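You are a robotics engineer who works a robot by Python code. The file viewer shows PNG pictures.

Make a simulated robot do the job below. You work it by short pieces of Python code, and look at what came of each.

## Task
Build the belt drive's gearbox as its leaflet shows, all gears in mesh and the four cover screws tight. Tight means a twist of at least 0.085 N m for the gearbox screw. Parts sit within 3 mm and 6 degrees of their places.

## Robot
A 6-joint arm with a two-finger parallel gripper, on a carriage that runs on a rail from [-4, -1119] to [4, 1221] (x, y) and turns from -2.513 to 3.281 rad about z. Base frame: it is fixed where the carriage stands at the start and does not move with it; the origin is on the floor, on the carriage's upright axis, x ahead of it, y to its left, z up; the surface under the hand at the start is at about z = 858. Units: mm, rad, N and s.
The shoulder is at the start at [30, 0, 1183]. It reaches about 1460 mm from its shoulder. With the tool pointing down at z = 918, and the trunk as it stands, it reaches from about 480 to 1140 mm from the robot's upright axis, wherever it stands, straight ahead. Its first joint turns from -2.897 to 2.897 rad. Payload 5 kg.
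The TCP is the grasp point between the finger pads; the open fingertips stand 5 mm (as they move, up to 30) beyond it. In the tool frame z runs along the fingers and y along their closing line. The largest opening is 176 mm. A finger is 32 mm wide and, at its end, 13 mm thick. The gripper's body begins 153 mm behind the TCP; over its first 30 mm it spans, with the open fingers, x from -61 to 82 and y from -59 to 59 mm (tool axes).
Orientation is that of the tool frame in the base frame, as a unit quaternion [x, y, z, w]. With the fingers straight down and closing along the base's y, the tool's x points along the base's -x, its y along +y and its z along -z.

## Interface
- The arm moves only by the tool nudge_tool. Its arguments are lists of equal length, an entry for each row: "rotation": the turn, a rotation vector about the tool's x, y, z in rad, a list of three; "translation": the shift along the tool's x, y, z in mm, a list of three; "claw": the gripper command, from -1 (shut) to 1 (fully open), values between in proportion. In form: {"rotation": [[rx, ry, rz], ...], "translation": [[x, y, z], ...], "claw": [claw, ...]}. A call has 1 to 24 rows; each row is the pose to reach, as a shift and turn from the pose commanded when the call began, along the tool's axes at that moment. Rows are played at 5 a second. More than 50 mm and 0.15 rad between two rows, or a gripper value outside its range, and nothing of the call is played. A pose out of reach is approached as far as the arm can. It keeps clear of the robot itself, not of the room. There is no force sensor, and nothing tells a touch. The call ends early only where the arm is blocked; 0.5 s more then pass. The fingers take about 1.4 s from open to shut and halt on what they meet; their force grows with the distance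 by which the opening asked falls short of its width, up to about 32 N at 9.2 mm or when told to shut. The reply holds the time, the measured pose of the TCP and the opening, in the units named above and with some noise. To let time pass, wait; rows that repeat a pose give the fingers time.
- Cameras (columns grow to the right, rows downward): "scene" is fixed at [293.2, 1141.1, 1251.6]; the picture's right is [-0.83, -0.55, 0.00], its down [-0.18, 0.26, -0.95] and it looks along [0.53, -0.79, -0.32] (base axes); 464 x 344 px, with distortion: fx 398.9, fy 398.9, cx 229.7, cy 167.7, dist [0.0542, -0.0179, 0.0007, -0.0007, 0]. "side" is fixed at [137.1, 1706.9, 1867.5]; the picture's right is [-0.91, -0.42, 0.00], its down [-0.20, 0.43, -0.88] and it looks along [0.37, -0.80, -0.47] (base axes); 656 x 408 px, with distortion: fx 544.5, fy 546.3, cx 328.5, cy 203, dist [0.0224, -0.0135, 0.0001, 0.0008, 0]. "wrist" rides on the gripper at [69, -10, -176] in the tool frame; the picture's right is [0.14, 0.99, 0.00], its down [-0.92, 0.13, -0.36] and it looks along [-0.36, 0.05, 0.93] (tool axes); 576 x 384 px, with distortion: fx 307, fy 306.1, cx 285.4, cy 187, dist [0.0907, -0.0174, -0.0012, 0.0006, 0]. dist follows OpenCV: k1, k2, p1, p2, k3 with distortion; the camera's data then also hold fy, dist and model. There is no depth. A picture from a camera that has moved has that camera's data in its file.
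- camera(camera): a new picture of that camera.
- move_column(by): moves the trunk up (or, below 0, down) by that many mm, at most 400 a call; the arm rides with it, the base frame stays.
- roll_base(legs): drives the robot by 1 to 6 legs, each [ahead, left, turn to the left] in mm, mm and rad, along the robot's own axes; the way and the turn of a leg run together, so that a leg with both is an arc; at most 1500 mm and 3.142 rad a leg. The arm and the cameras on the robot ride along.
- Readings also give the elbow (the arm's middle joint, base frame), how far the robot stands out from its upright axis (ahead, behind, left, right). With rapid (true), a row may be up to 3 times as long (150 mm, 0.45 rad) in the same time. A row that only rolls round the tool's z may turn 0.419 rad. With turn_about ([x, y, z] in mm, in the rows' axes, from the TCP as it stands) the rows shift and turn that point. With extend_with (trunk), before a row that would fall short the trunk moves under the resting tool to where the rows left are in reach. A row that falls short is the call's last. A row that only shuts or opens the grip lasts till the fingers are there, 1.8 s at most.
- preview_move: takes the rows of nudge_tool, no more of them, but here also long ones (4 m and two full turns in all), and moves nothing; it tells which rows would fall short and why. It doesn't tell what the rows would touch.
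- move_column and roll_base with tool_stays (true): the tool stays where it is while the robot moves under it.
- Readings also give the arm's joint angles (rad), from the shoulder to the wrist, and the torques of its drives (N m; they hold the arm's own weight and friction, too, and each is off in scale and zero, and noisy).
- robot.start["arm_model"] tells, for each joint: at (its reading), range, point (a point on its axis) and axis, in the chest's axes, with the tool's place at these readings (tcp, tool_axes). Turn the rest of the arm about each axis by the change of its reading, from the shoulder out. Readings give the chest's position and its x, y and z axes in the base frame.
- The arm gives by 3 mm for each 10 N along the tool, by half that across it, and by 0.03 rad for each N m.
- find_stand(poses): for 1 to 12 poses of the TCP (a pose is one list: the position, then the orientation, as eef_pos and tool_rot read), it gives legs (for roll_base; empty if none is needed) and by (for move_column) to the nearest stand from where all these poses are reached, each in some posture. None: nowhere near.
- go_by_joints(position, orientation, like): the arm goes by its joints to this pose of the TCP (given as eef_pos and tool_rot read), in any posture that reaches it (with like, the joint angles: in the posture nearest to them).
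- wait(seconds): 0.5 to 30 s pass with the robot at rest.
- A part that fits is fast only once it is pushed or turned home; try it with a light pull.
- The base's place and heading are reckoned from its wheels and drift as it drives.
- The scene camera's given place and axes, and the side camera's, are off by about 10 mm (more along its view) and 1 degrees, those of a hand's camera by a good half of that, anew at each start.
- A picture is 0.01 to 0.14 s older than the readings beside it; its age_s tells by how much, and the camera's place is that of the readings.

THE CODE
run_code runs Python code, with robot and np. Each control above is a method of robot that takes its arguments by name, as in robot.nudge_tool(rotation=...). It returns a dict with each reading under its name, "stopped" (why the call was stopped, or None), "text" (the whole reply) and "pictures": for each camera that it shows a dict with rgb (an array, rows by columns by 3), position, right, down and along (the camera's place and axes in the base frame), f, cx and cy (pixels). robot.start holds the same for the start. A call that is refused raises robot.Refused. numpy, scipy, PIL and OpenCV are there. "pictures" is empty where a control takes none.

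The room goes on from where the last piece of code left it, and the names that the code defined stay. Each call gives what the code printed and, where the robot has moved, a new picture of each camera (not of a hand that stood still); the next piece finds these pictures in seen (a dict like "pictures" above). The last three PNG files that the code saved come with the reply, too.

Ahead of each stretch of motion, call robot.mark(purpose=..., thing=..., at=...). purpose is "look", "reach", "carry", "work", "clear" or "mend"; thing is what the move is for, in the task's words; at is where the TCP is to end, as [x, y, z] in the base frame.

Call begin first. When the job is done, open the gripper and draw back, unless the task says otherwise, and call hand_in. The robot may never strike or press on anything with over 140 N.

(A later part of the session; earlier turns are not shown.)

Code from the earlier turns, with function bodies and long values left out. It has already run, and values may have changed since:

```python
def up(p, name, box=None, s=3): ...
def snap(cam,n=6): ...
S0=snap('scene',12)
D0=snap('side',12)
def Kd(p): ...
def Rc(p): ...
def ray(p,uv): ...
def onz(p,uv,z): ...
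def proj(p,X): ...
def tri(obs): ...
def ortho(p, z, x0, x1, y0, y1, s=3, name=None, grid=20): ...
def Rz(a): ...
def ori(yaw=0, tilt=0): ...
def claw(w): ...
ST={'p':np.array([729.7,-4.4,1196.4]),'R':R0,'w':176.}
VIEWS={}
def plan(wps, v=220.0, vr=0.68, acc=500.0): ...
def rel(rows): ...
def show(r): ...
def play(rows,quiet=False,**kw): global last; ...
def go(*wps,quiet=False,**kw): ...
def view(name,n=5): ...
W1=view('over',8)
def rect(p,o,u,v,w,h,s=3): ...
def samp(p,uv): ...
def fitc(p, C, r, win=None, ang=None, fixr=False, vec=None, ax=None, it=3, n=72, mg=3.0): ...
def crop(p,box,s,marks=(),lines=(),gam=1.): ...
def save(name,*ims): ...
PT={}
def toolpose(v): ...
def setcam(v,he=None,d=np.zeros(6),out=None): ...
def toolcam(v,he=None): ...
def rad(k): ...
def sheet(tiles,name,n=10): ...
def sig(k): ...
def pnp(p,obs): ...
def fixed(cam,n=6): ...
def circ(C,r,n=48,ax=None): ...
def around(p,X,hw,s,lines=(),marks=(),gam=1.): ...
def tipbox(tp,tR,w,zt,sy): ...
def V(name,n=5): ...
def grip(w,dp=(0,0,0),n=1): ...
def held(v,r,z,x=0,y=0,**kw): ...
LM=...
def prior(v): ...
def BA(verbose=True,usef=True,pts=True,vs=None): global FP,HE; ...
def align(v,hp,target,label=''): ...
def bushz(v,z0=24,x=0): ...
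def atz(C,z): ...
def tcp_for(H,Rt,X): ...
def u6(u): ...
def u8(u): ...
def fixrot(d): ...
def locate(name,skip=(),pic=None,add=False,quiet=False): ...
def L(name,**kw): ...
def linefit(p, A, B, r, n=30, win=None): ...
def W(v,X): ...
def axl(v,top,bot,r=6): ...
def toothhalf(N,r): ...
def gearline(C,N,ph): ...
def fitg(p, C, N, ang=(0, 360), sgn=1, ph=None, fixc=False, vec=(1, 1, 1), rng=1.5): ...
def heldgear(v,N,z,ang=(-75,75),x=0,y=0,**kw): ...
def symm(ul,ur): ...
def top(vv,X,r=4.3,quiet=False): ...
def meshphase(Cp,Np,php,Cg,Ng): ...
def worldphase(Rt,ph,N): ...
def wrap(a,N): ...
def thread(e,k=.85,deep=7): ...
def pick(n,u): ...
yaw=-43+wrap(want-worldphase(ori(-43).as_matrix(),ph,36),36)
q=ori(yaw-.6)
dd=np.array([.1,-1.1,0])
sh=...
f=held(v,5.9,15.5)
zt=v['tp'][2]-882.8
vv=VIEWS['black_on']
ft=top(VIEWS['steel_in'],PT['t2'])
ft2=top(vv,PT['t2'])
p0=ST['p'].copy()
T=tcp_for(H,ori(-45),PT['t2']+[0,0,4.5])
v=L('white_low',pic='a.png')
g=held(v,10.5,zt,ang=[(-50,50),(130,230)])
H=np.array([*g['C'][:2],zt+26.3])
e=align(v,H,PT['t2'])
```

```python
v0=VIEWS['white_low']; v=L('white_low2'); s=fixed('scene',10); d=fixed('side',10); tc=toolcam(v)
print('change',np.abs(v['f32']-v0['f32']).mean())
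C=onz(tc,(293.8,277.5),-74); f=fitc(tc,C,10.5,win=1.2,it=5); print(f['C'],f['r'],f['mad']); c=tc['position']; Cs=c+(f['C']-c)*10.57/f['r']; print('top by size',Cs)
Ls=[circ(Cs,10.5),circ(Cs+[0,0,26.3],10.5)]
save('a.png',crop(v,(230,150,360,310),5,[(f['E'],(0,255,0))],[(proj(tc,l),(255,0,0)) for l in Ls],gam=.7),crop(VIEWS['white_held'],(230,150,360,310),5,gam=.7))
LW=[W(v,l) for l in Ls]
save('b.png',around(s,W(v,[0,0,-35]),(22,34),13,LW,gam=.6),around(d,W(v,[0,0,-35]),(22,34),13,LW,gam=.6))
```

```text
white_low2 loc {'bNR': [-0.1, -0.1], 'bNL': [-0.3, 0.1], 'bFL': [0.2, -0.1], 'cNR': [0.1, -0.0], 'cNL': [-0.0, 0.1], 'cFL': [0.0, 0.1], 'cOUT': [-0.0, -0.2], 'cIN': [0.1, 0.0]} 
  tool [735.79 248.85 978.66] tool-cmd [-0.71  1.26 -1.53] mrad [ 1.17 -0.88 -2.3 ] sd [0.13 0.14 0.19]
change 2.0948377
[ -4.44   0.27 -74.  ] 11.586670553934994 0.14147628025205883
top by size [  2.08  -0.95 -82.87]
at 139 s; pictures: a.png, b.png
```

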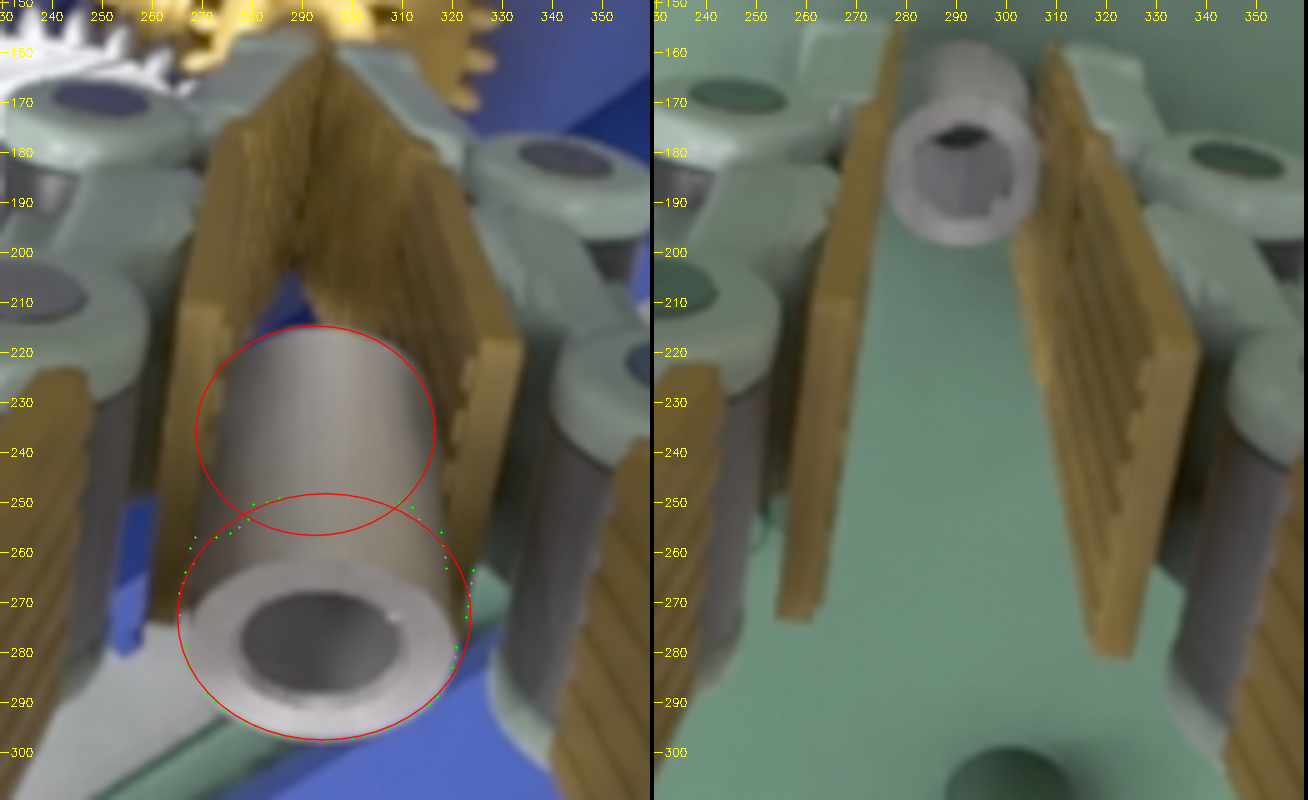

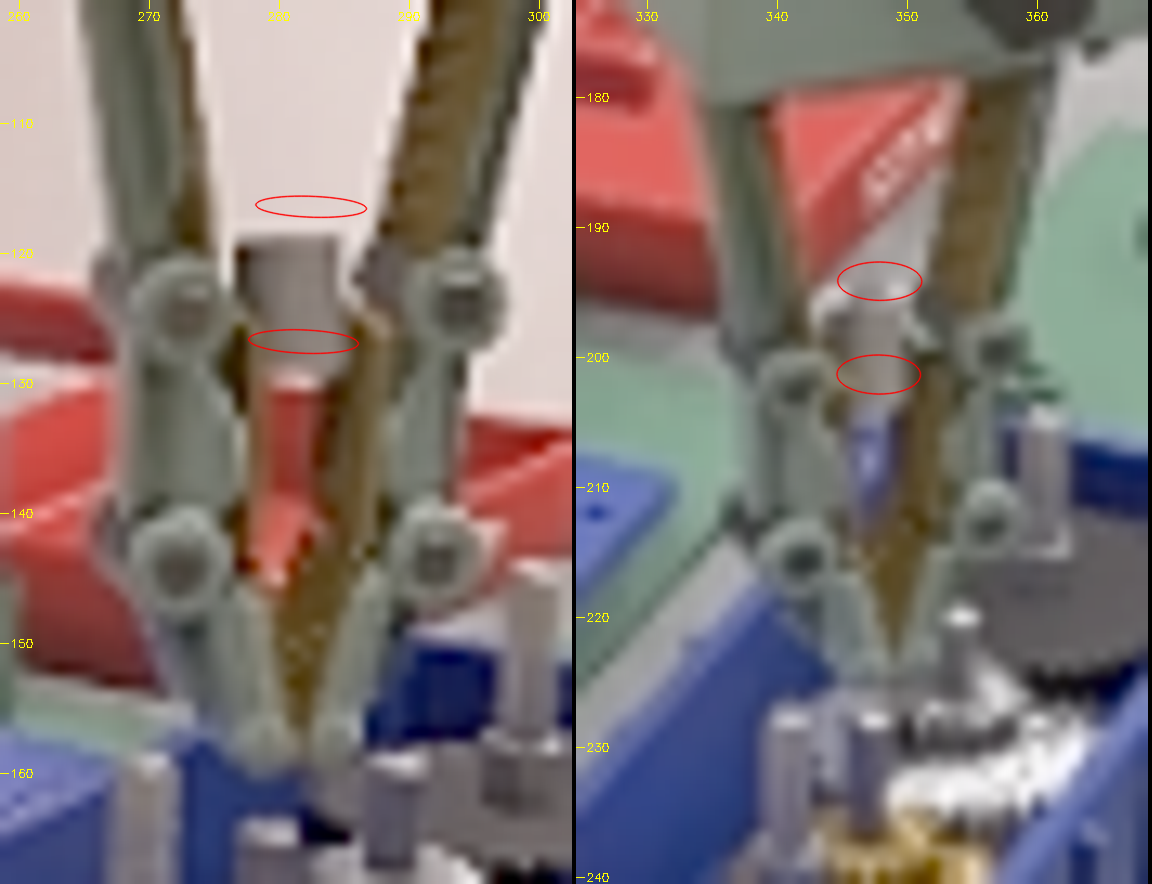

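```python
def axes(t): t=np.radians(t); a=np.array([np.sin(t),0,np.cos(t)]); return (np.array([np.cos(t),0,-np.sin(t)]),np.array([0,1.,0])),a
best=[]
for t in range(4,20,2):
    ax,a=axes(t); f=fitc(tc,onz(tc,(293.8,278.5),-75),10.5,ax=ax,win=.8,it=4,ang=[(-40,40),(90,270)]); g=fitc(tc,onz(tc,(293.8,278),-75),6.5,ax=ax,win=.8,it=4)
    Cs=c+(f['C']-c)*10.5/f['r']; b=fitc(tc,Cs+26.3*a,10.5,ax=ax,ang=[(-50,50)],fixr=True,win=1.5)
    print(t,f['C'],round(f['r'],2),round(f['mad'],3),round(g['r'],2),round(g['mad'],3),Cs,'bottom miss',None if b is None else b['C']-(Cs+26.3*a))
```

```text
4 [ -4.45   0.18 -75.11] 11.3 0.056 6.19 0.175 [  0.78  -0.79 -82.15] bottom miss [-0.55  0.4   0.04]
6 [ -5.02   0.18 -75.1 ] 11.08 0.047 6.33 0.124 [ -1.07  -0.54 -80.37] bottom miss [-0.23  0.3   0.02]
8 [ -5.6    0.25 -75.06] 10.87 0.062 6.27 0.063 [ -3.03  -0.22 -78.46] bottom miss [ 0.19  0.13 -0.03]
10 [ -6.27   0.28 -74.95] 10.64 0.049 5.94 0.16 [ -5.25   0.09 -76.29] bottom miss [ 0.8  -0.01 -0.14]
12 [ -6.89   0.31 -74.81] 10.48 0.05 6.1 0.084 [ -7.01   0.33 -74.65] bottom miss [ 1.24 -0.13 -0.26]
14 [ -6.93   0.23 -74.77] 10.79 0.11 6.24 0.035 [ -4.87  -0.14 -77.45] bottom miss [-0.28 -0.05  0.07]
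16 [ -6.7    0.22 -74.8 ] 10.9 0.171 6.42 0.1 [ -3.87  -0.3  -78.51] bottom miss [-1.44 -0.17  0.41]
18 [ -6.35   0.08 -74.89] 10.97 0.145 6.4 0.117 [ -3.07  -0.51 -79.2 ] bottom miss [-2.57 -0.09  0.84]
at 139 s; pictures: none, as the robot has not moved
```

```python
robot.mark(purpose='mend',thing='white spacer, let down upright on the mat to grip it anew',at=[775,541,892])
p0=ST['p'].copy(); q=ori(-45,9); T=np.array([768,548,0])-q.apply([.2,0,-51.5]); T[2]=892.5
go(dict(p=[p0[0],p0[1],1016],r=16,v=100),dict(p=[750,380,1012],r=50),dict(p=[T[0],T[1],960],R=q,r=35),dict(p=T+[0,0,14],v=100,r=0),dict(p=T,v=35),acc=350,v=180)
v=L('white_mend',pic='a.png'); tc=toolcam(v); ax,a=axes(9); f=fitc(tc,onz(tc,(293.8,278.5),-77.5),10.5,ax=ax,win=.8,it=4,ang=[(-40,40),(90,270)]); print(f['C'],f['r'],f['mad'])
s=fixed('scene'); save('b.png',around(s,W(v,[0,0,-25]),(30,45),9,gam=.6))
```

```text
t 142.7 pos [774.2, 541.3, 891.9] err [ 0.36 -0.86 -0.6 ] mrad [ 2. -2. -1.] w 16.5 tq [2.05, -69.33, 2.37, -11.91, 0.05, 0.11, 0.02] 
white_mend loc {'s3': [-0.0, -0.2], 's4': [0.1, 0.4]} 
  tool [773.13 542.84 892.31] tool-cmd [-0.71  0.67 -0.19] mrad [ 2.52 -1.16 -0.34] sd [0.26 0.15 0.47]
[ -4.14  -0.16 -77.49] 10.437245441575396 0.045626903309466726
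at 143 s; pictures: scene, wrist, side, a.png, b.png
```

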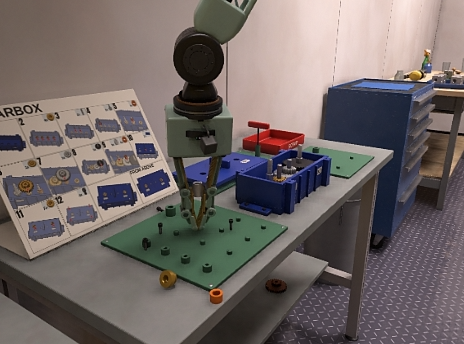

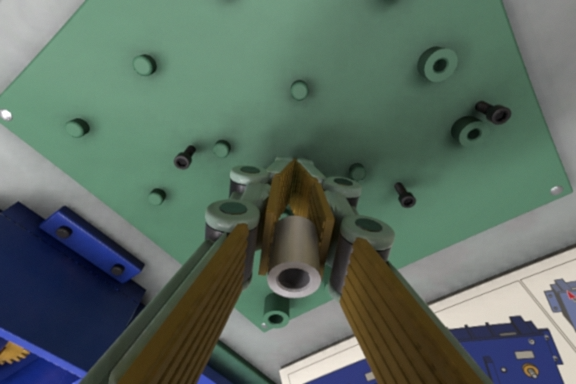

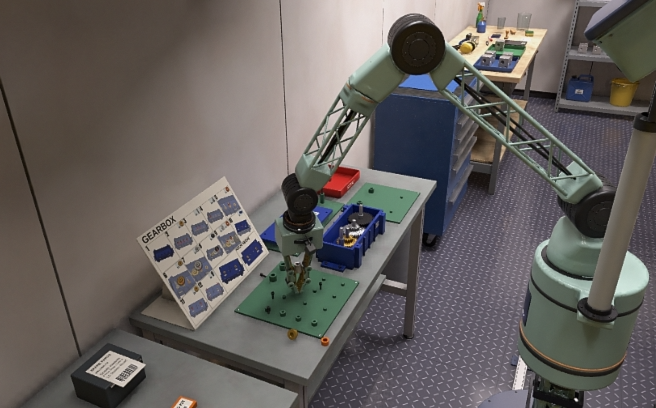

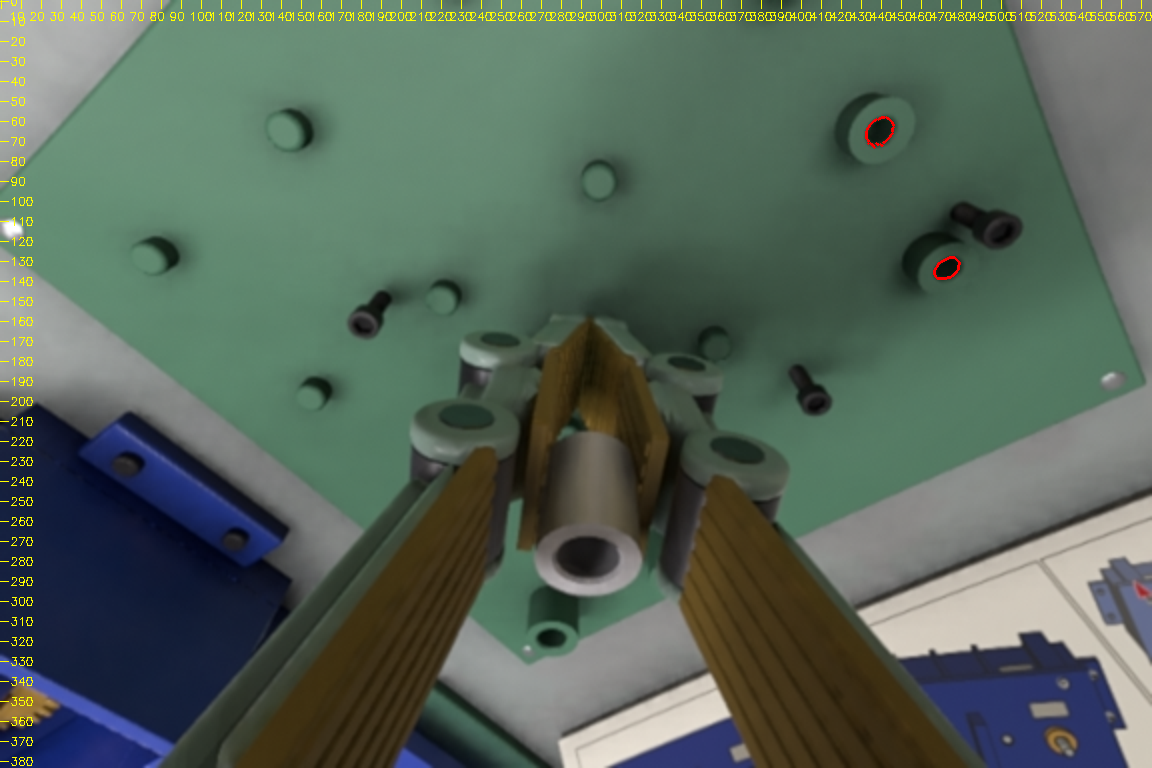

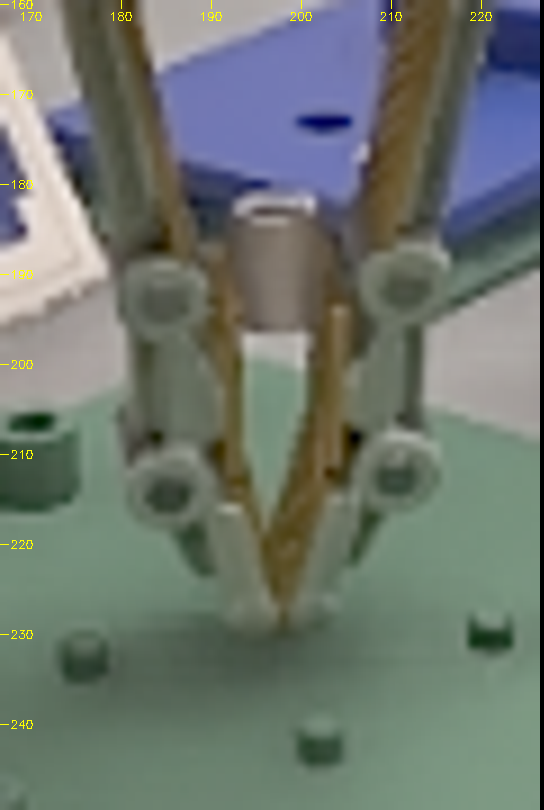

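```python
grip(18.5)
v=L('white_mend2'); s=fixed('scene'); save('b.png',around(s,W(v,[0,0,-25]),(30,45),9,gam=.6),crop(v,(230,140,360,310),5,gam=.7))
```

```text
t 143.5 pos [773.8, 541.9, 892.4] err [-0.04 -0.26 -0.1 ] mrad [ 1. -4. -1.] w 19.8 tq [1.91, -66.3, 3.04, -12.25, 0.06, 0.18, -0.02] 
white_mend2 loc {'s3': [-0.1, -0.1], 's4': [0.1, 0.1]} 
  tool [773.15 542.54 892.84] tool-cmd [-0.69  0.38  0.34] mrad [ 1.13 -3.54  1.04] sd [0.25 0.14 0.44]
at 144 s; pictures: scene, wrist, side, b.png
```

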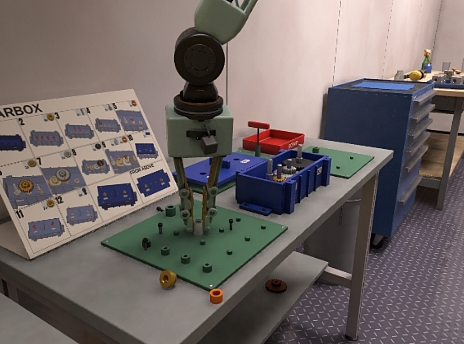

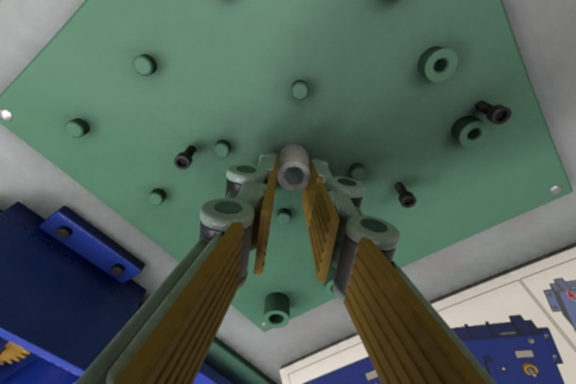

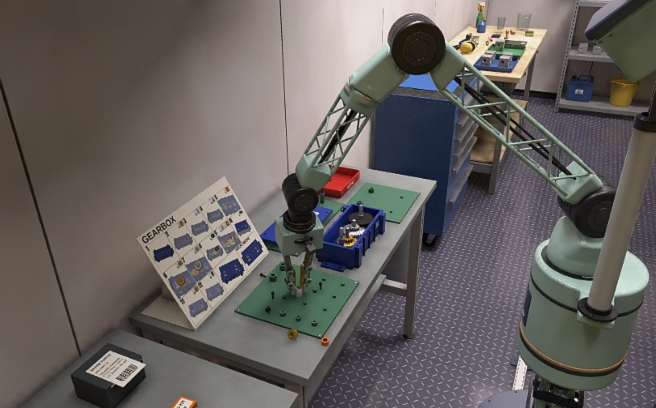

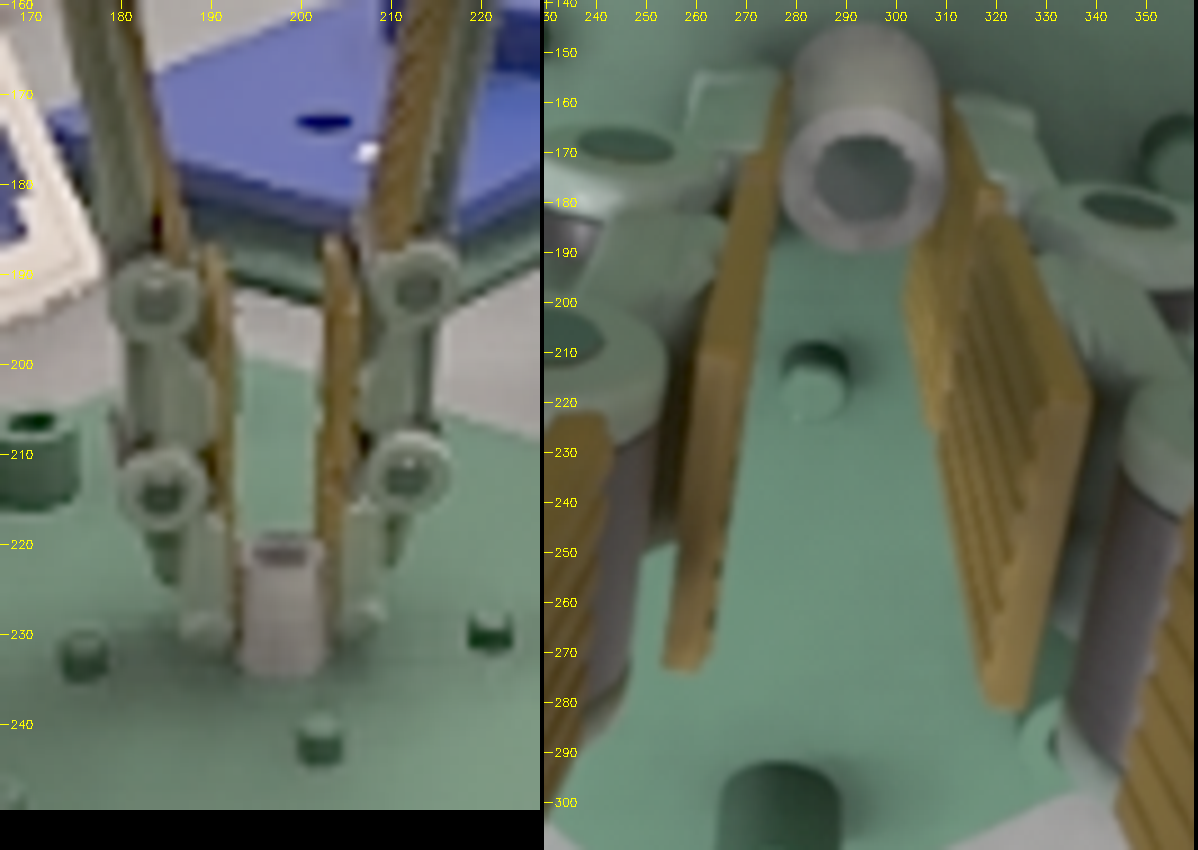

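```python
f=fitc(v,onz(v,(293.3,175.3),882.8),10.5,ang=[(-135,-45),(0,0),(90,180)]); print(f['C'],f['r'],f['mad']); Cw=f['C']
grip(33)
robot.mark(purpose='mend',thing='white spacer, gripped anew',at=[Cw[0],Cw[1],904.5])
go(dict(p=[Cw[0]+.4,Cw[1]-.3,904.3],R=ori(-45),v=40),vr=.4)
v=L('white_down2'); g=held(v,10.5,21.7,ang=[(70,290)])
d=v['tR']@np.array([0,g['C'][1],0]); play([(ST['p']+.8*d,ST['R'],15.5)]*2)
v=L('white_held2'); zt=v['tp'][2]-882.8; g=held(v,10.5,zt,ang=[(-50,50),(130,230)])
save('b.png',crop(v,(230,140,360,310),5,gam=.7))
```

```text
[768.81 547.23 882.8 ] 10.559343515509408 0.08414726371162473
t 144.1 pos [773.8, 541.9, 892.4] err [-0.04 -0.26 -0.1 ] mrad [ 1. -4. -1.] w 32.9 tq [2.23, -67.67, 2.07, -11.89, 0.12, 0.13, 0.0] 
t 146.8 pos [768.8, 546.0, 903.8] err [-0.41 -0.93 -0.5 ] mrad [ 1. -3.  1.] w 32.9 tq [1.07, -66.52, 2.51, -11.75, 0.26, 0.11, 0.09] 
white_down2 loc {'s3': [-0.1, -0.1], 's4': [0.1, 0.1]} 
  tool [769.52 545.98 903.67] tool-cmd [ 0.31 -0.95 -0.63] mrad [ 1.27 -3.31  2.33] sd [0.22 0.17 0.47]
held r 10.5 -> [ 1.57  0.46 21.7 ] 10.61 mad 0.06 44
t 147.7 pos [769.4, 546.4, 903.2] err [-0.07 -0.8  -1.1 ] mrad [ 1. -3.  1.] w 20.1 tq [1.75, -67.8, 2.28, -12.8, 0.42, 0.17, 0.0] 
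white_held2 loc {'s3': [-0.1, -0.0], 's4': [0.2, 0.0]} 
  tool [768.96 547.36 903.32] tool-cmd [-0.51  0.17 -0.98] mrad [ 1.75 -2.21  1.74] sd [0.22 0.17 0.47]
held r 10.5 -> [ 0.78  0.03 20.52] 10.54 mad 0.04 40
at 148 s; pictures: scene, wrist, side, b.png
```

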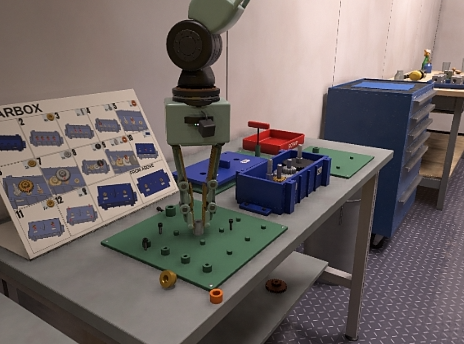

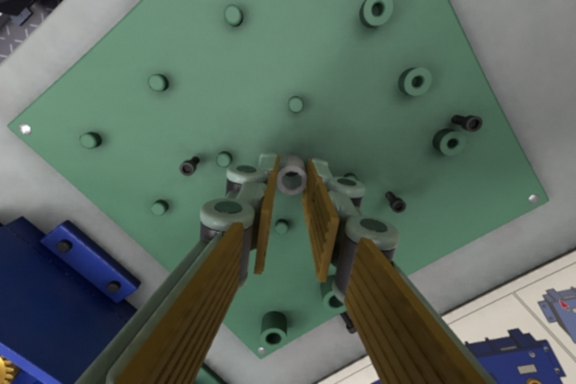

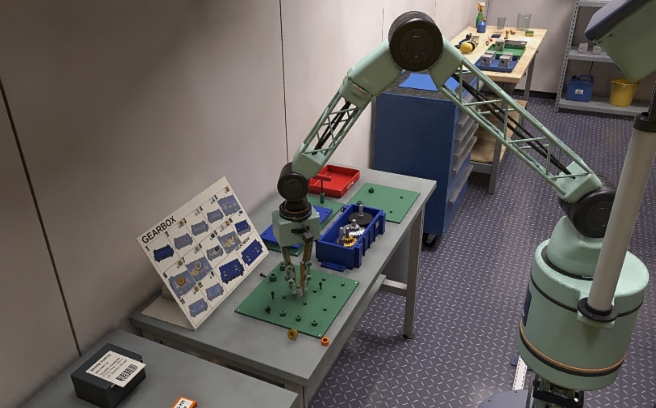

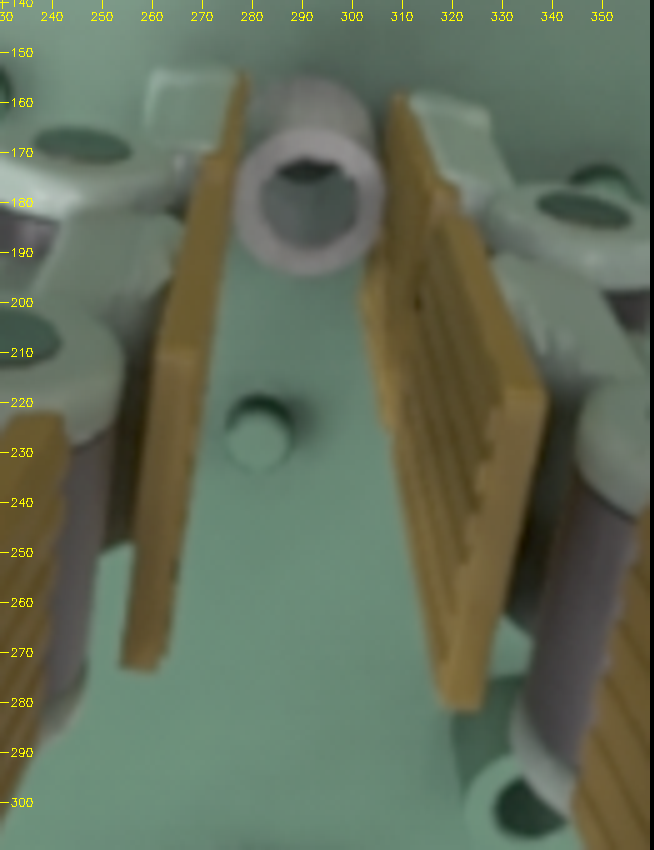

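```python
robot.mark(purpose='carry',thing='white spacer onto the first axle',at=[736.5,247.3,944])
p0=ST['p'].copy(); g0=g
go(dict(p=[p0[0],p0[1],975],r=45,v=150),dict(p=[756,430,1020]))
v=L('white_up'); g=held(v,10.5,zt,x=.8,ang=[(-50,50),(130,230)]); save('b.png',crop(v,(230,140,360,310),5,gam=.7))
if g['mad']<.12 and np.linalg.norm(g['C']-g0['C'])<.4:
    H=np.array([g['C'][0],0,zt+26.3]); T=tcp_for(H,ori(-45),PT['t2']+[.5,-.7,5])
    go(dict(p=[748,360,1028],r=30),dict(p=[T[0],T[1],1026],r=16),dict(p=T+[0,0,9],v=70,r=0),dict(p=T,v=30))
    v=L('white_low3'); g=held(v,10.5,zt,x=.8,ang=[(-50,50),(130,230)]); H=np.array([*g['C'][:2],zt+26.3]); e=align(v,H,PT['t2'])
    save('a.png',crop(v,(255,125,330,210),10,[(g['E'],(255,0,0))],[(proj(v,circ(PT['t2'],4.4)),(0,255,0))]))
```

```text
t 149.6 pos [757.9, 430.6, 1021.2] err [1.9 0.6 1.2] mrad [ 1. -3.  1.] w 20.1 tq [2.6, -60.51, 2.51, -14.39, 0.72, 0.02, -0.2] 
white_up loc {'bNL': [-0.3, 0.4], 'cNL': [-0.2, -0.0], 'cFL': [-0.1, 0.0], 'cIN': [0.0, 0.0], 'cA1': [0.0, -0.1], 'cA2': [0.1, -0.2], 's4': [0.2, 0.0]} 
  tool [ 757.06  431.38 1021.63] tool-cmd [1.06 1.38 1.63] mrad [ 4.83 -1.39  1.5 ] sd [0.19 0.25 0.2 ]
held r 10.5 -> [ 0.74  0.04 20.52] 10.51 mad 0.07 38
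t 152.0 pos [737.3, 247.0, 984.3] err [-0.35  0.76 -1.42] mrad [-2.  1.  1.] w 20.1 tq [1.52, -59.33, 2.8, -12.43, 0.27, 0.29, 0.0] 
white_low3 loc {'bNR': [-0.2, -0.1], 'bNL': [-0.1, 0.1], 'bFL': [0.1, 0.0], 'cNR': [0.1, -0.1], 'cNL': [-0.0, 0.1], 'cFL': [0.1, -0.0], 'cOUT': [0.0, -0.2], 'cIN': [0.1, 0.0], 'cA2': [-0.1, 0.0]} 
  tool [738.24 248.1  984.05] tool-cmd [ 0.6   1.86 -1.67] mrad [-0.57  1.65  1.89] sd [0.13 0.14 0.2 ]
held r 10.5 -> [ 0.69  0.04 20.52] 10.58 mad 0.04 39
 part at [737.7  248.59 937.23] to go [-1.08 -1.12 -3.33]
at 152 s; pictures: scene, wrist, side, b.png, a.png
```

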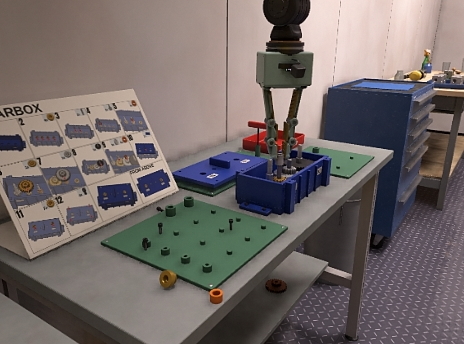

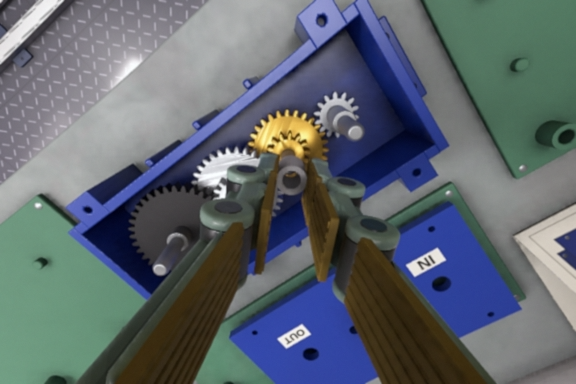

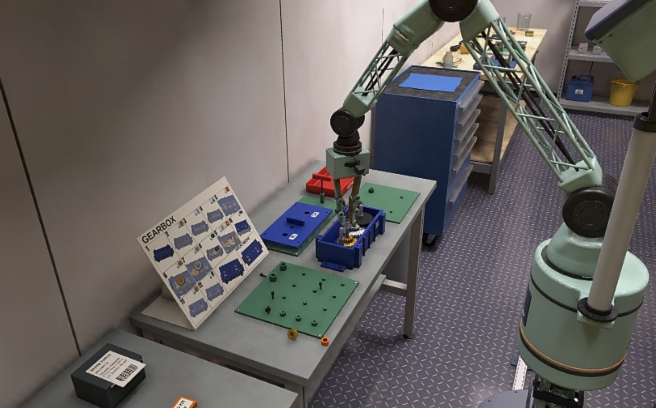

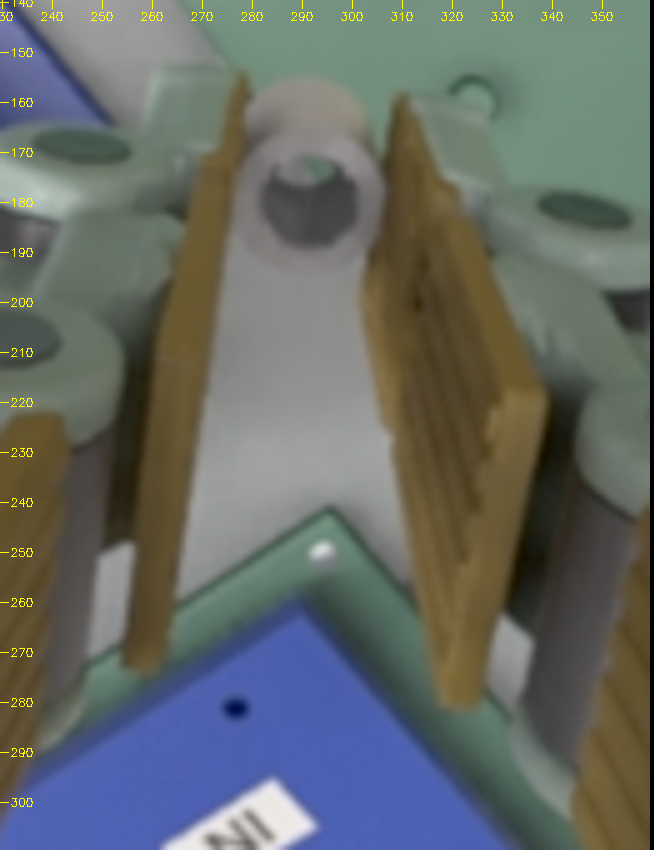

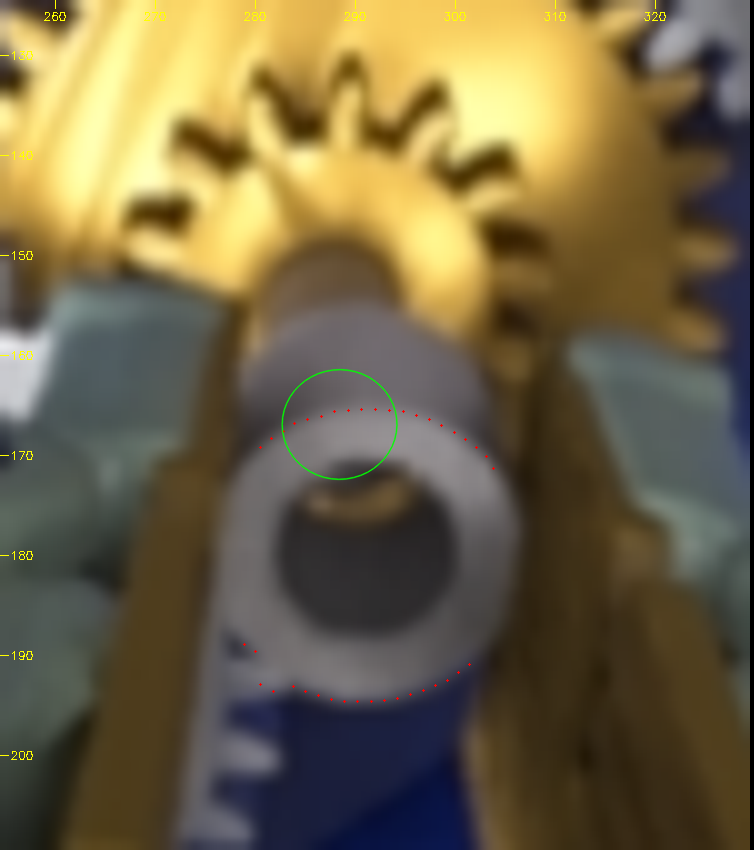

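```python
thread(e,k=.8,deep=6)
v=L('white_on'); g=held(v,10.5,zt,x=.8,ang=[(-50,50),(130,230)]); e=align(v,H,[736.4,247.6,897.7])
if v['tp'][2]-ST['p'][2]<1 and abs(g['C'][0]-H[0])<.5:
    go(dict(p=ST['p']+[.7*e[0],.7*e[1],e[2]+7],v=50,r=0),dict(p=ST['p']+[.7*e[0],.7*e[1],e[2]-1.2],v=20))
    v=L('white_in'); g=held(v,10.5,zt,x=.8,ang=[(-50,50),(130,230)]); e=align(v,H,[736.4,247.6,897.7])
vv=locate('ax2_down',quiet=True); f=fitc(vv,onz(vv,(512,353),861.6),6.2); print(f['C'],f['r'],tri([(vv,f['uv']),(S0,u6((758,796))),(D0,u8((801,878)))]))
```

```text
t 152.8 pos [737.1, 246.3, 974.8] err [ 0.32  0.95 -1.59] mrad [-2.  1.  1.] w 20.1 tq [1.06, -60.08, 1.71, -11.72, 0.25, 0.16, 0.07] 
white_on loc {'bNR': [-0.1, 0.0], 'bNL': [-0.1, 0.1], 'bFL': [0.2, -0.1], 'cNR': [0.1, -0.1], 'cNL': [0.1, 0.2], 'cFL': [0.1, -0.0], 'cOUT': [0.0, -0.2], 'cIN': [0.1, 0.0], 'cA2': [-0.4, 0.1]} 
  tool [737.61 246.28 975.71] tool-cmd [ 0.83  0.94 -0.68] mrad [-0.69  1.42  1.81] sd [0.12 0.13 0.18]
held r 10.5 -> [ 0.71  0.11 20.52] 10.56 mad 0.06 40
 part at [737.08 246.77 928.89] to go [ -0.68   0.83 -31.19]
t 154.0 pos [736.9, 246.1, 944.9] err [0.6  0.17 0.91] mrad [-4.  2.  1.] w 20.1 tq [1.47, -56.82, 2.48, -9.19, 0.49, 0.36, 0.03] 
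white_in loc {'bNR': [-0.2, -0.5], 'bNL': [-0.4, 0.2], 'bFL': [-0.1, -0.0], 'cNR': [0.0, -0.1], 'cNL': [0.0, 0.1], 'cFL': [0.0, 0.2], 'cIN': [0.1, -0.0], 'cA2': [0.1, -0.0]} 
  tool [736.11 246.55 945.62] tool-cmd [-0.19  0.62  1.63] mrad [-0.84  0.18  2.78] sd [0.11 0.12 0.16]
held r 10.5 -> [ 0.73  0.02 20.52] 10.64 mad 0.06 39
 part at [735.64 247.03 898.8 ] to go [ 0.76  0.57 -1.1 ]
[612.18 697.45 861.6 ] 5.837088787895076 (array([612.03, 697.46, 861.55]), [0.09, 0.06, 0.03])
at 154 s; pictures: scene, wrist, side
```

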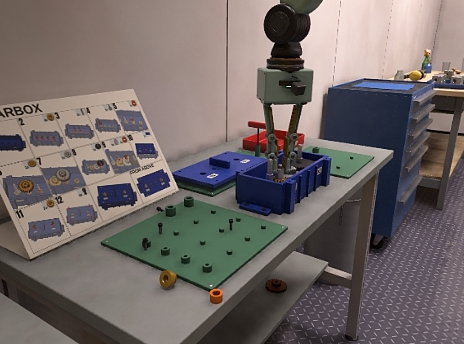

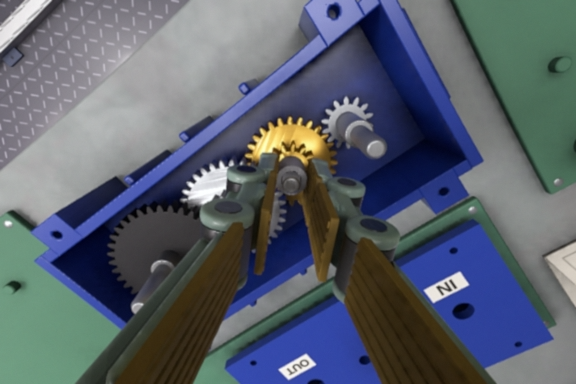

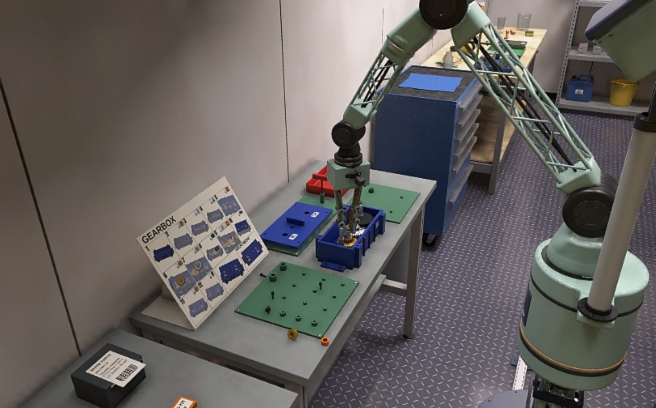

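```python
robot.mark(purpose='clear',thing='white spacer',at=[736.5,247,1010])
grip(30,(.4,.3,1.5))
robot.mark(purpose='reach',thing='second orange spacer',at=[612,697.5,883.5])
p0=ST['p'].copy(); T=np.array([612.1,697.5,861.6])+[-.3,-.3,0]
go(dict(p=p0+[0,0,26],v=80,r=0),dict(p=[p0[0],p0[1],1012],r=14),dict(p=[700,380,1008],r=50),dict(p=[T[0],T[1],945],R=ori(-45),w=32,r=30),dict(p=T+[0,0,36],v=120,r=0),dict(p=T+[0,0,22.3],v=35))
v=L('or2_down',pic='a.png'); g=held(v,10.5,22,ang=[(70,290)]); save('b.png',crop(v,(240,125,345,220),8,[(g['E'],(255,0,0))]))
```

```text
t 154.7 pos [736.6, 246.7, 943.1] err [-0.1   0.47 -2.39] mrad [-1. -2.  1.] w 29.9 tq [1.42, -60.18, 1.98, -10.8, 0.31, 0.23, -0.05] 
t 159.0 pos [610.2, 696.3, 882.3] err [-1.6 -0.9 -1.6] mrad [-4. -5. -2.] w 31.6 tq [1.66, -62.64, 2.17, -9.9, 0.28, 0.15, 0.01] 
or2_down loc {'s1': [-0.0, 0.1], 's2': [0.1, 0.0], 's3': [0.0, -0.1]} 
  tool [610.2  697.78 882.1 ] tool-cmd [-1.6   0.58 -1.8 ] mrad [-3.26 -3.91 -1.25] sd [0.28 0.21 0.36]
held r 10.5 -> [-1.8   1.23 22.  ] 10.58 mad 0.08 44
at 159 s; pictures: scene, wrist, side, a.png, b.png
```

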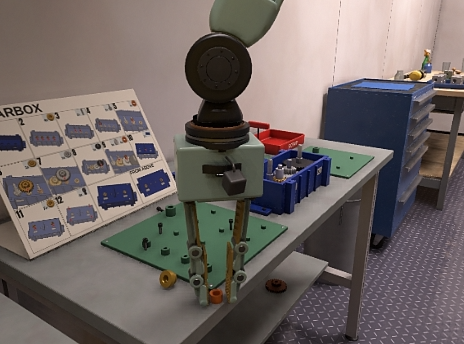

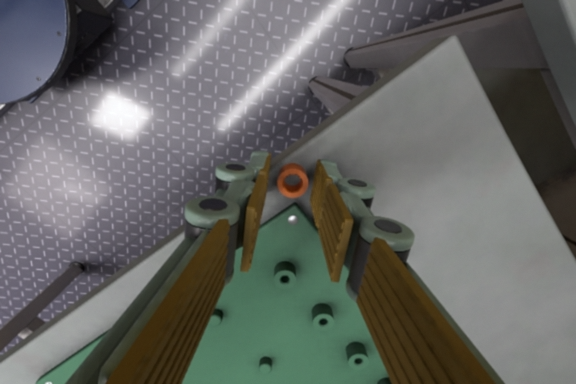

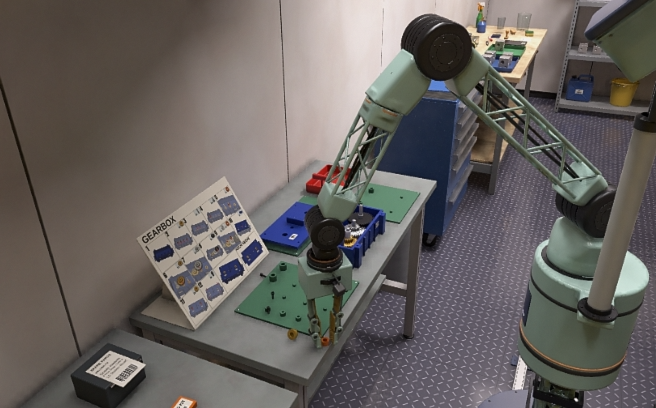

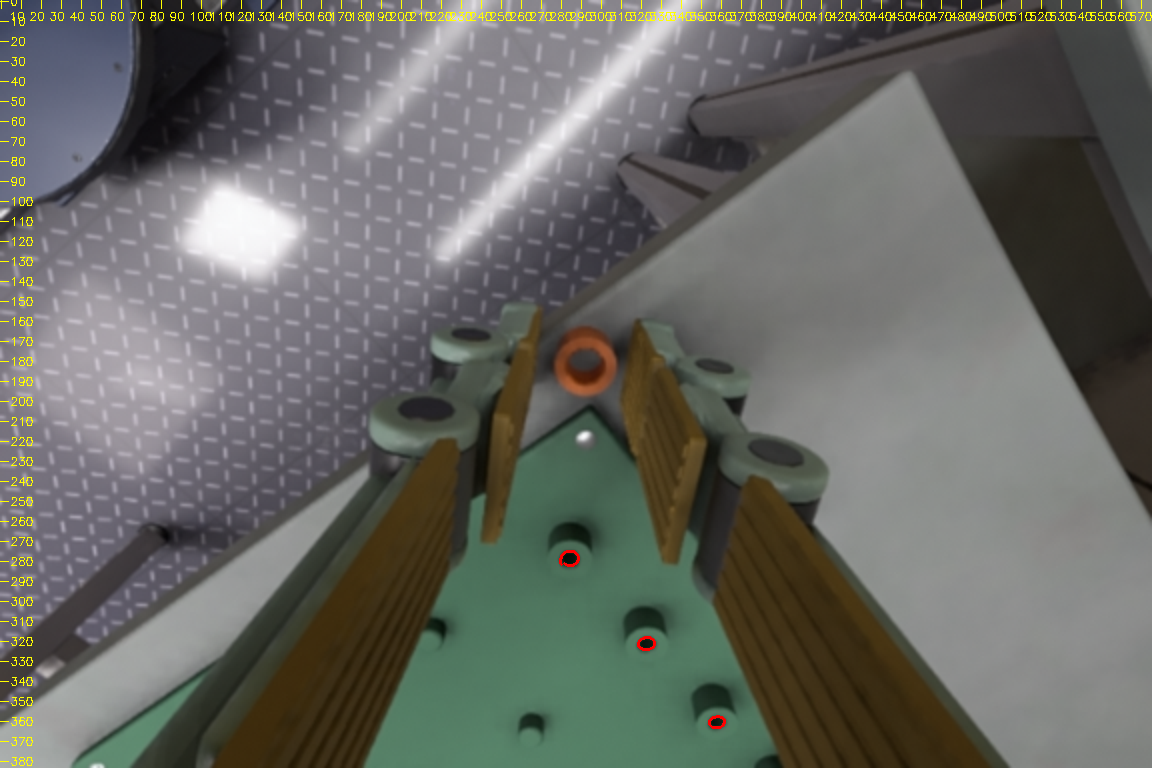

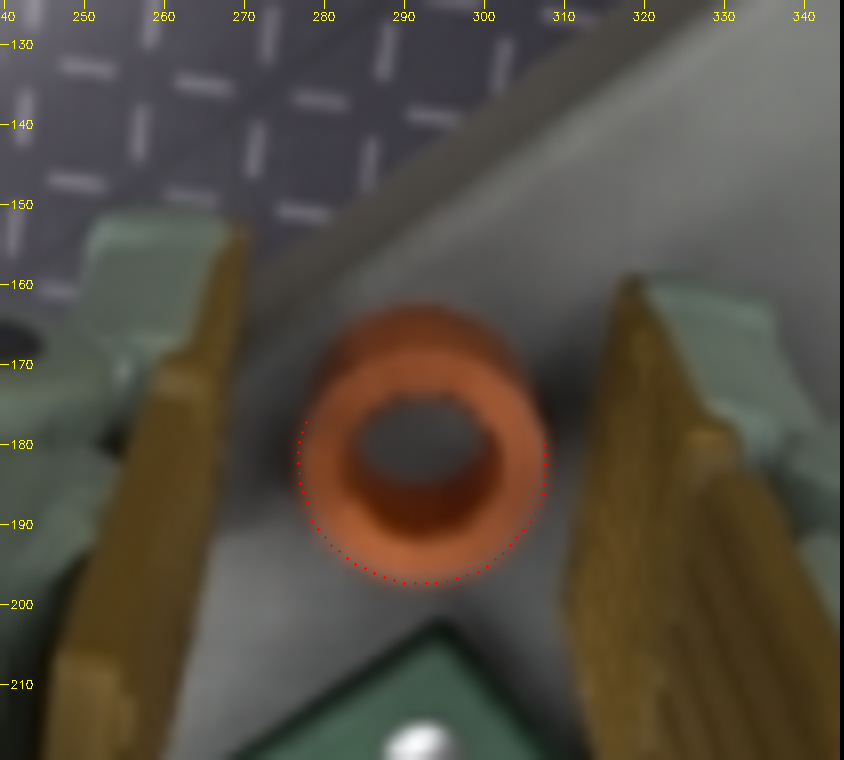

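```python
d=v['tR']@np.array([0,1.0,0])+[0,0,1.2]; play([(ST['p']+d,ST['R'],26),(ST['p']+d,ST['R'],15),(ST['p']+d,ST['R'],15)])
v=L('or2_held'); zt=v['tp'][2]-861.6; g=held(v,10.5,zt,x=-1.5,ang=[(-50,50),(130,230)])
ft=top(VIEWS['black_in'],PT['t3']); PT['t3'][:2]=ft['C'][:2]
H=np.array([g['C'][0],0,zt+13]); ST['p']=ST['p']+[0,.7,-1.2]
robot.mark(purpose='carry',thing='second orange spacer onto the second axle',at=[736,190,947])
p0=ST['p'].copy(); T=tcp_for(H,ori(-45),PT['t3']+[0,-.3,4.5])
go(dict(p=[p0[0],p0[1],950],r=40,v=150),dict(p=[665,420,1010],r=60),dict(p=[T[0],T[1],1010],r=18),dict(p=T+[0,0,9],v=70,r=0),dict(p=T,v=30))
v=L('or2_low'); g=held(v,10.5,zt,x=-1.5,ang=[(-50,50),(130,230)]); H=np.array([*g['C'][:2],zt+13]); e=align(v,H,PT['t3'])
save('a.png',crop(v,(255,125,330,210),10,[(g['E'],(255,0,0))],[(proj(v,circ(PT['t3'],4.4)),(0,255,0))]))
```

```text
t 159.9 pos [612.3, 697.9, 881.2] err [-0.21 -0.01 -3.9 ] mrad [-4. -5. -2.] w 20.8 tq [1.93, -63.89, 2.21, -10.3, 0.49, 0.25, -0.02] 
or2_held loc {'s1': [-0.1, -0.0], 's2': [0.0, -0.0], 's3': [0.1, 0.0]} 
  tool [612.   698.55 882.06] tool-cmd [-0.5   0.65 -3.04] mrad [-2.77 -6.11 -2.33] sd [0.28 0.21 0.36]
held r 10.5 -> [-0.78 -0.01 20.46] 10.52 mad 0.1 39
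top [737.13 189.29 933.9 ] 4.55 0.06
t 164.2 pos [736.2, 188.1, 972.6] err [-0.38 -1.44  0.74] mrad [-3. -1. -0.] w 20.8 tq [0.71, -59.5, 2.47, -11.76, 0.5, 0.19, 0.0] 
or2_low loc {'bNR': [-0.1, -0.0], 'bFL': [0.0, -0.1], 'cNR': [0.1, 0.1], 'cNL': [0.1, 0.1], 'cFL': [-0.0, -0.0], 'cOUT': [0.0, -0.1], 'cIN': [0.0, 0.0], 'cA1': [-0.1, 0.0]} 
  tool [736.24 188.69 972.74] tool-cmd [-0.34 -0.85  0.88] mrad [-1.6  -0.06  0.41] sd [0.14 0.16 0.19]
held r 10.5 -> [-0.82 -0.1  20.46] 10.52 mad 0.08 39
 part at [736.75 187.99 939.28] to go [ 0.38  1.3  -5.38]
at 164 s; pictures: scene, wrist, side, a.png
```

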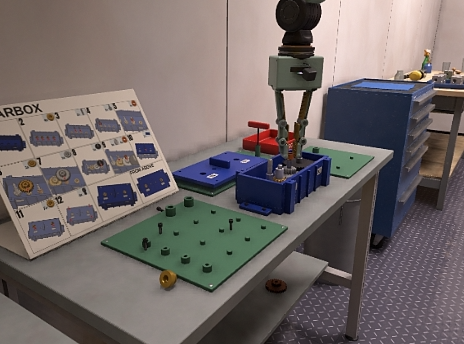

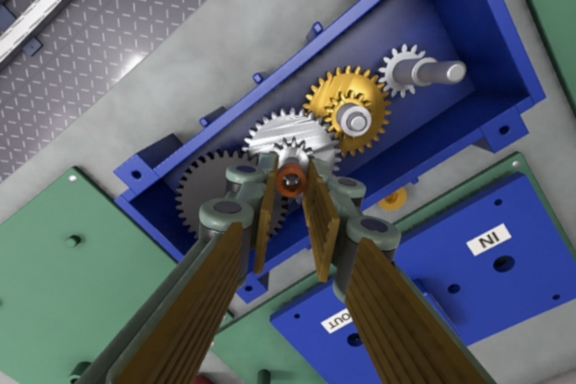

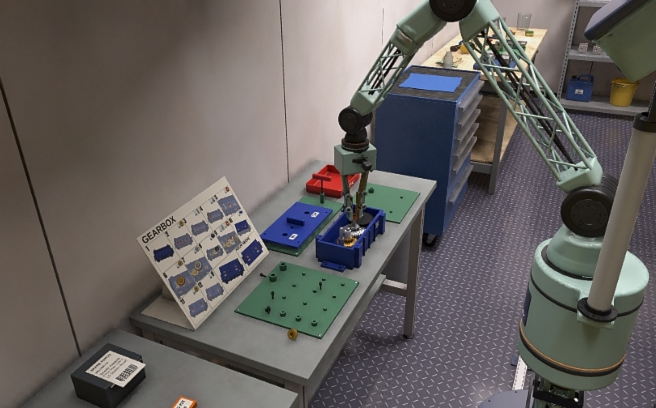

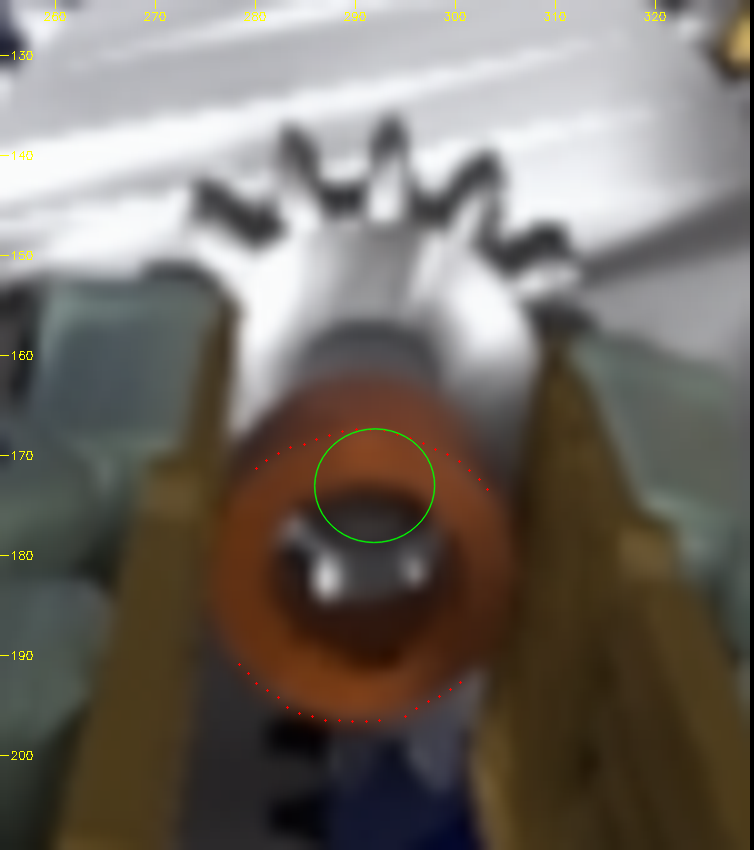

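```python
e[0]=.1; thread(e,k=.9,deep=6)
v=L('or2_on'); g=held(v,10.5,zt,x=-.8,ang=[(-50,50),(130,230)]); e=align(v,H,[736.2,190.1,912])
if v['tp'][2]-ST['p'][2]<3 and abs(g['C'][0]-H[0])<.5:
    go(dict(p=ST['p']+[.8*e[0],.8*e[1],e[2]-1.5],v=25))
    v=L('or2_in'); g=held(v,10.5,zt,x=-.8,ang=[(-50,50),(130,230)]); e=align(v,H,[736.2,190.1,912])
vv=VIEWS['ax1_high']; ortho(vv,903,900,1010,160,260,8,'a.png',10); ortho(VIEWS['or1_low'],903,900,1010,160,260,8,'b.png',10); ortho(W1,903,900,1010,160,260,8,'c.png',10)
```

```text
t 165.3 pos [735.6, 190.0, 961.1] err [-1.07 -0.71  0.63] mrad [-3. -1. -0.] w 20.8 tq [1.21, -60.63, 2.36, -11.8, 0.43, 0.12, 0.06] 
or2_on loc {'bNR': [-0.0, 0.0], 'bFR': [-0.1, -0.0], 'bFL': [0.1, -0.1], 'cNR': [0.1, 0.0], 'cNL': [0.0, 0.0], 'cFL': [-0.0, 0.0], 'cOUT': [0.1, -0.1], 'cIN': [-0.0, 0.0], 'cA1': [-0.1, -0.0]} 
  tool [736.24 191.   960.75] tool-cmd [-0.43  0.29  0.27] mrad [-1.96  0.49  0.09] sd [0.12 0.15 0.17]
held r 10.5 -> [-0.81 -0.17 20.46] 10.51 mad 0.08 40
 part at [736.73 190.28 927.29] to go [ -0.53  -0.18 -15.29]
t 166.5 pos [736.5, 190.6, 945.2] err [0.26 0.04 1.52] mrad [-4. -0. -0.] w 20.8 tq [2.56, -58.1, 2.1, -10.32, 0.27, 0.27, 0.02] 
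or2_in loc {'bNR': [-0.1, 0.2], 'bFR': [-0.2, 0.1], 'bFL': [0.3, -0.1], 'cNR': [0.1, -0.0], 'cNL': [0.0, 0.1], 'cOUT': [0.0, -0.1], 'cIN': [-0.0, 0.0], 'cA1': [-0.1, -0.0]} 
  tool [736.64 190.29 945.47] tool-cmd [ 0.4  -0.27  1.79] mrad [-2.6   0.39 -0.03] sd [0.12 0.15 0.16]
held r 10.5 -> [-0.66 -0.06 20.46] 10.35 mad 0.09 33
 part at [737.14 189.55 912.02] to go [-0.94  0.55 -0.02]
at 167 s; pictures: scene, wrist, side, a.png, b.png, c.png
```

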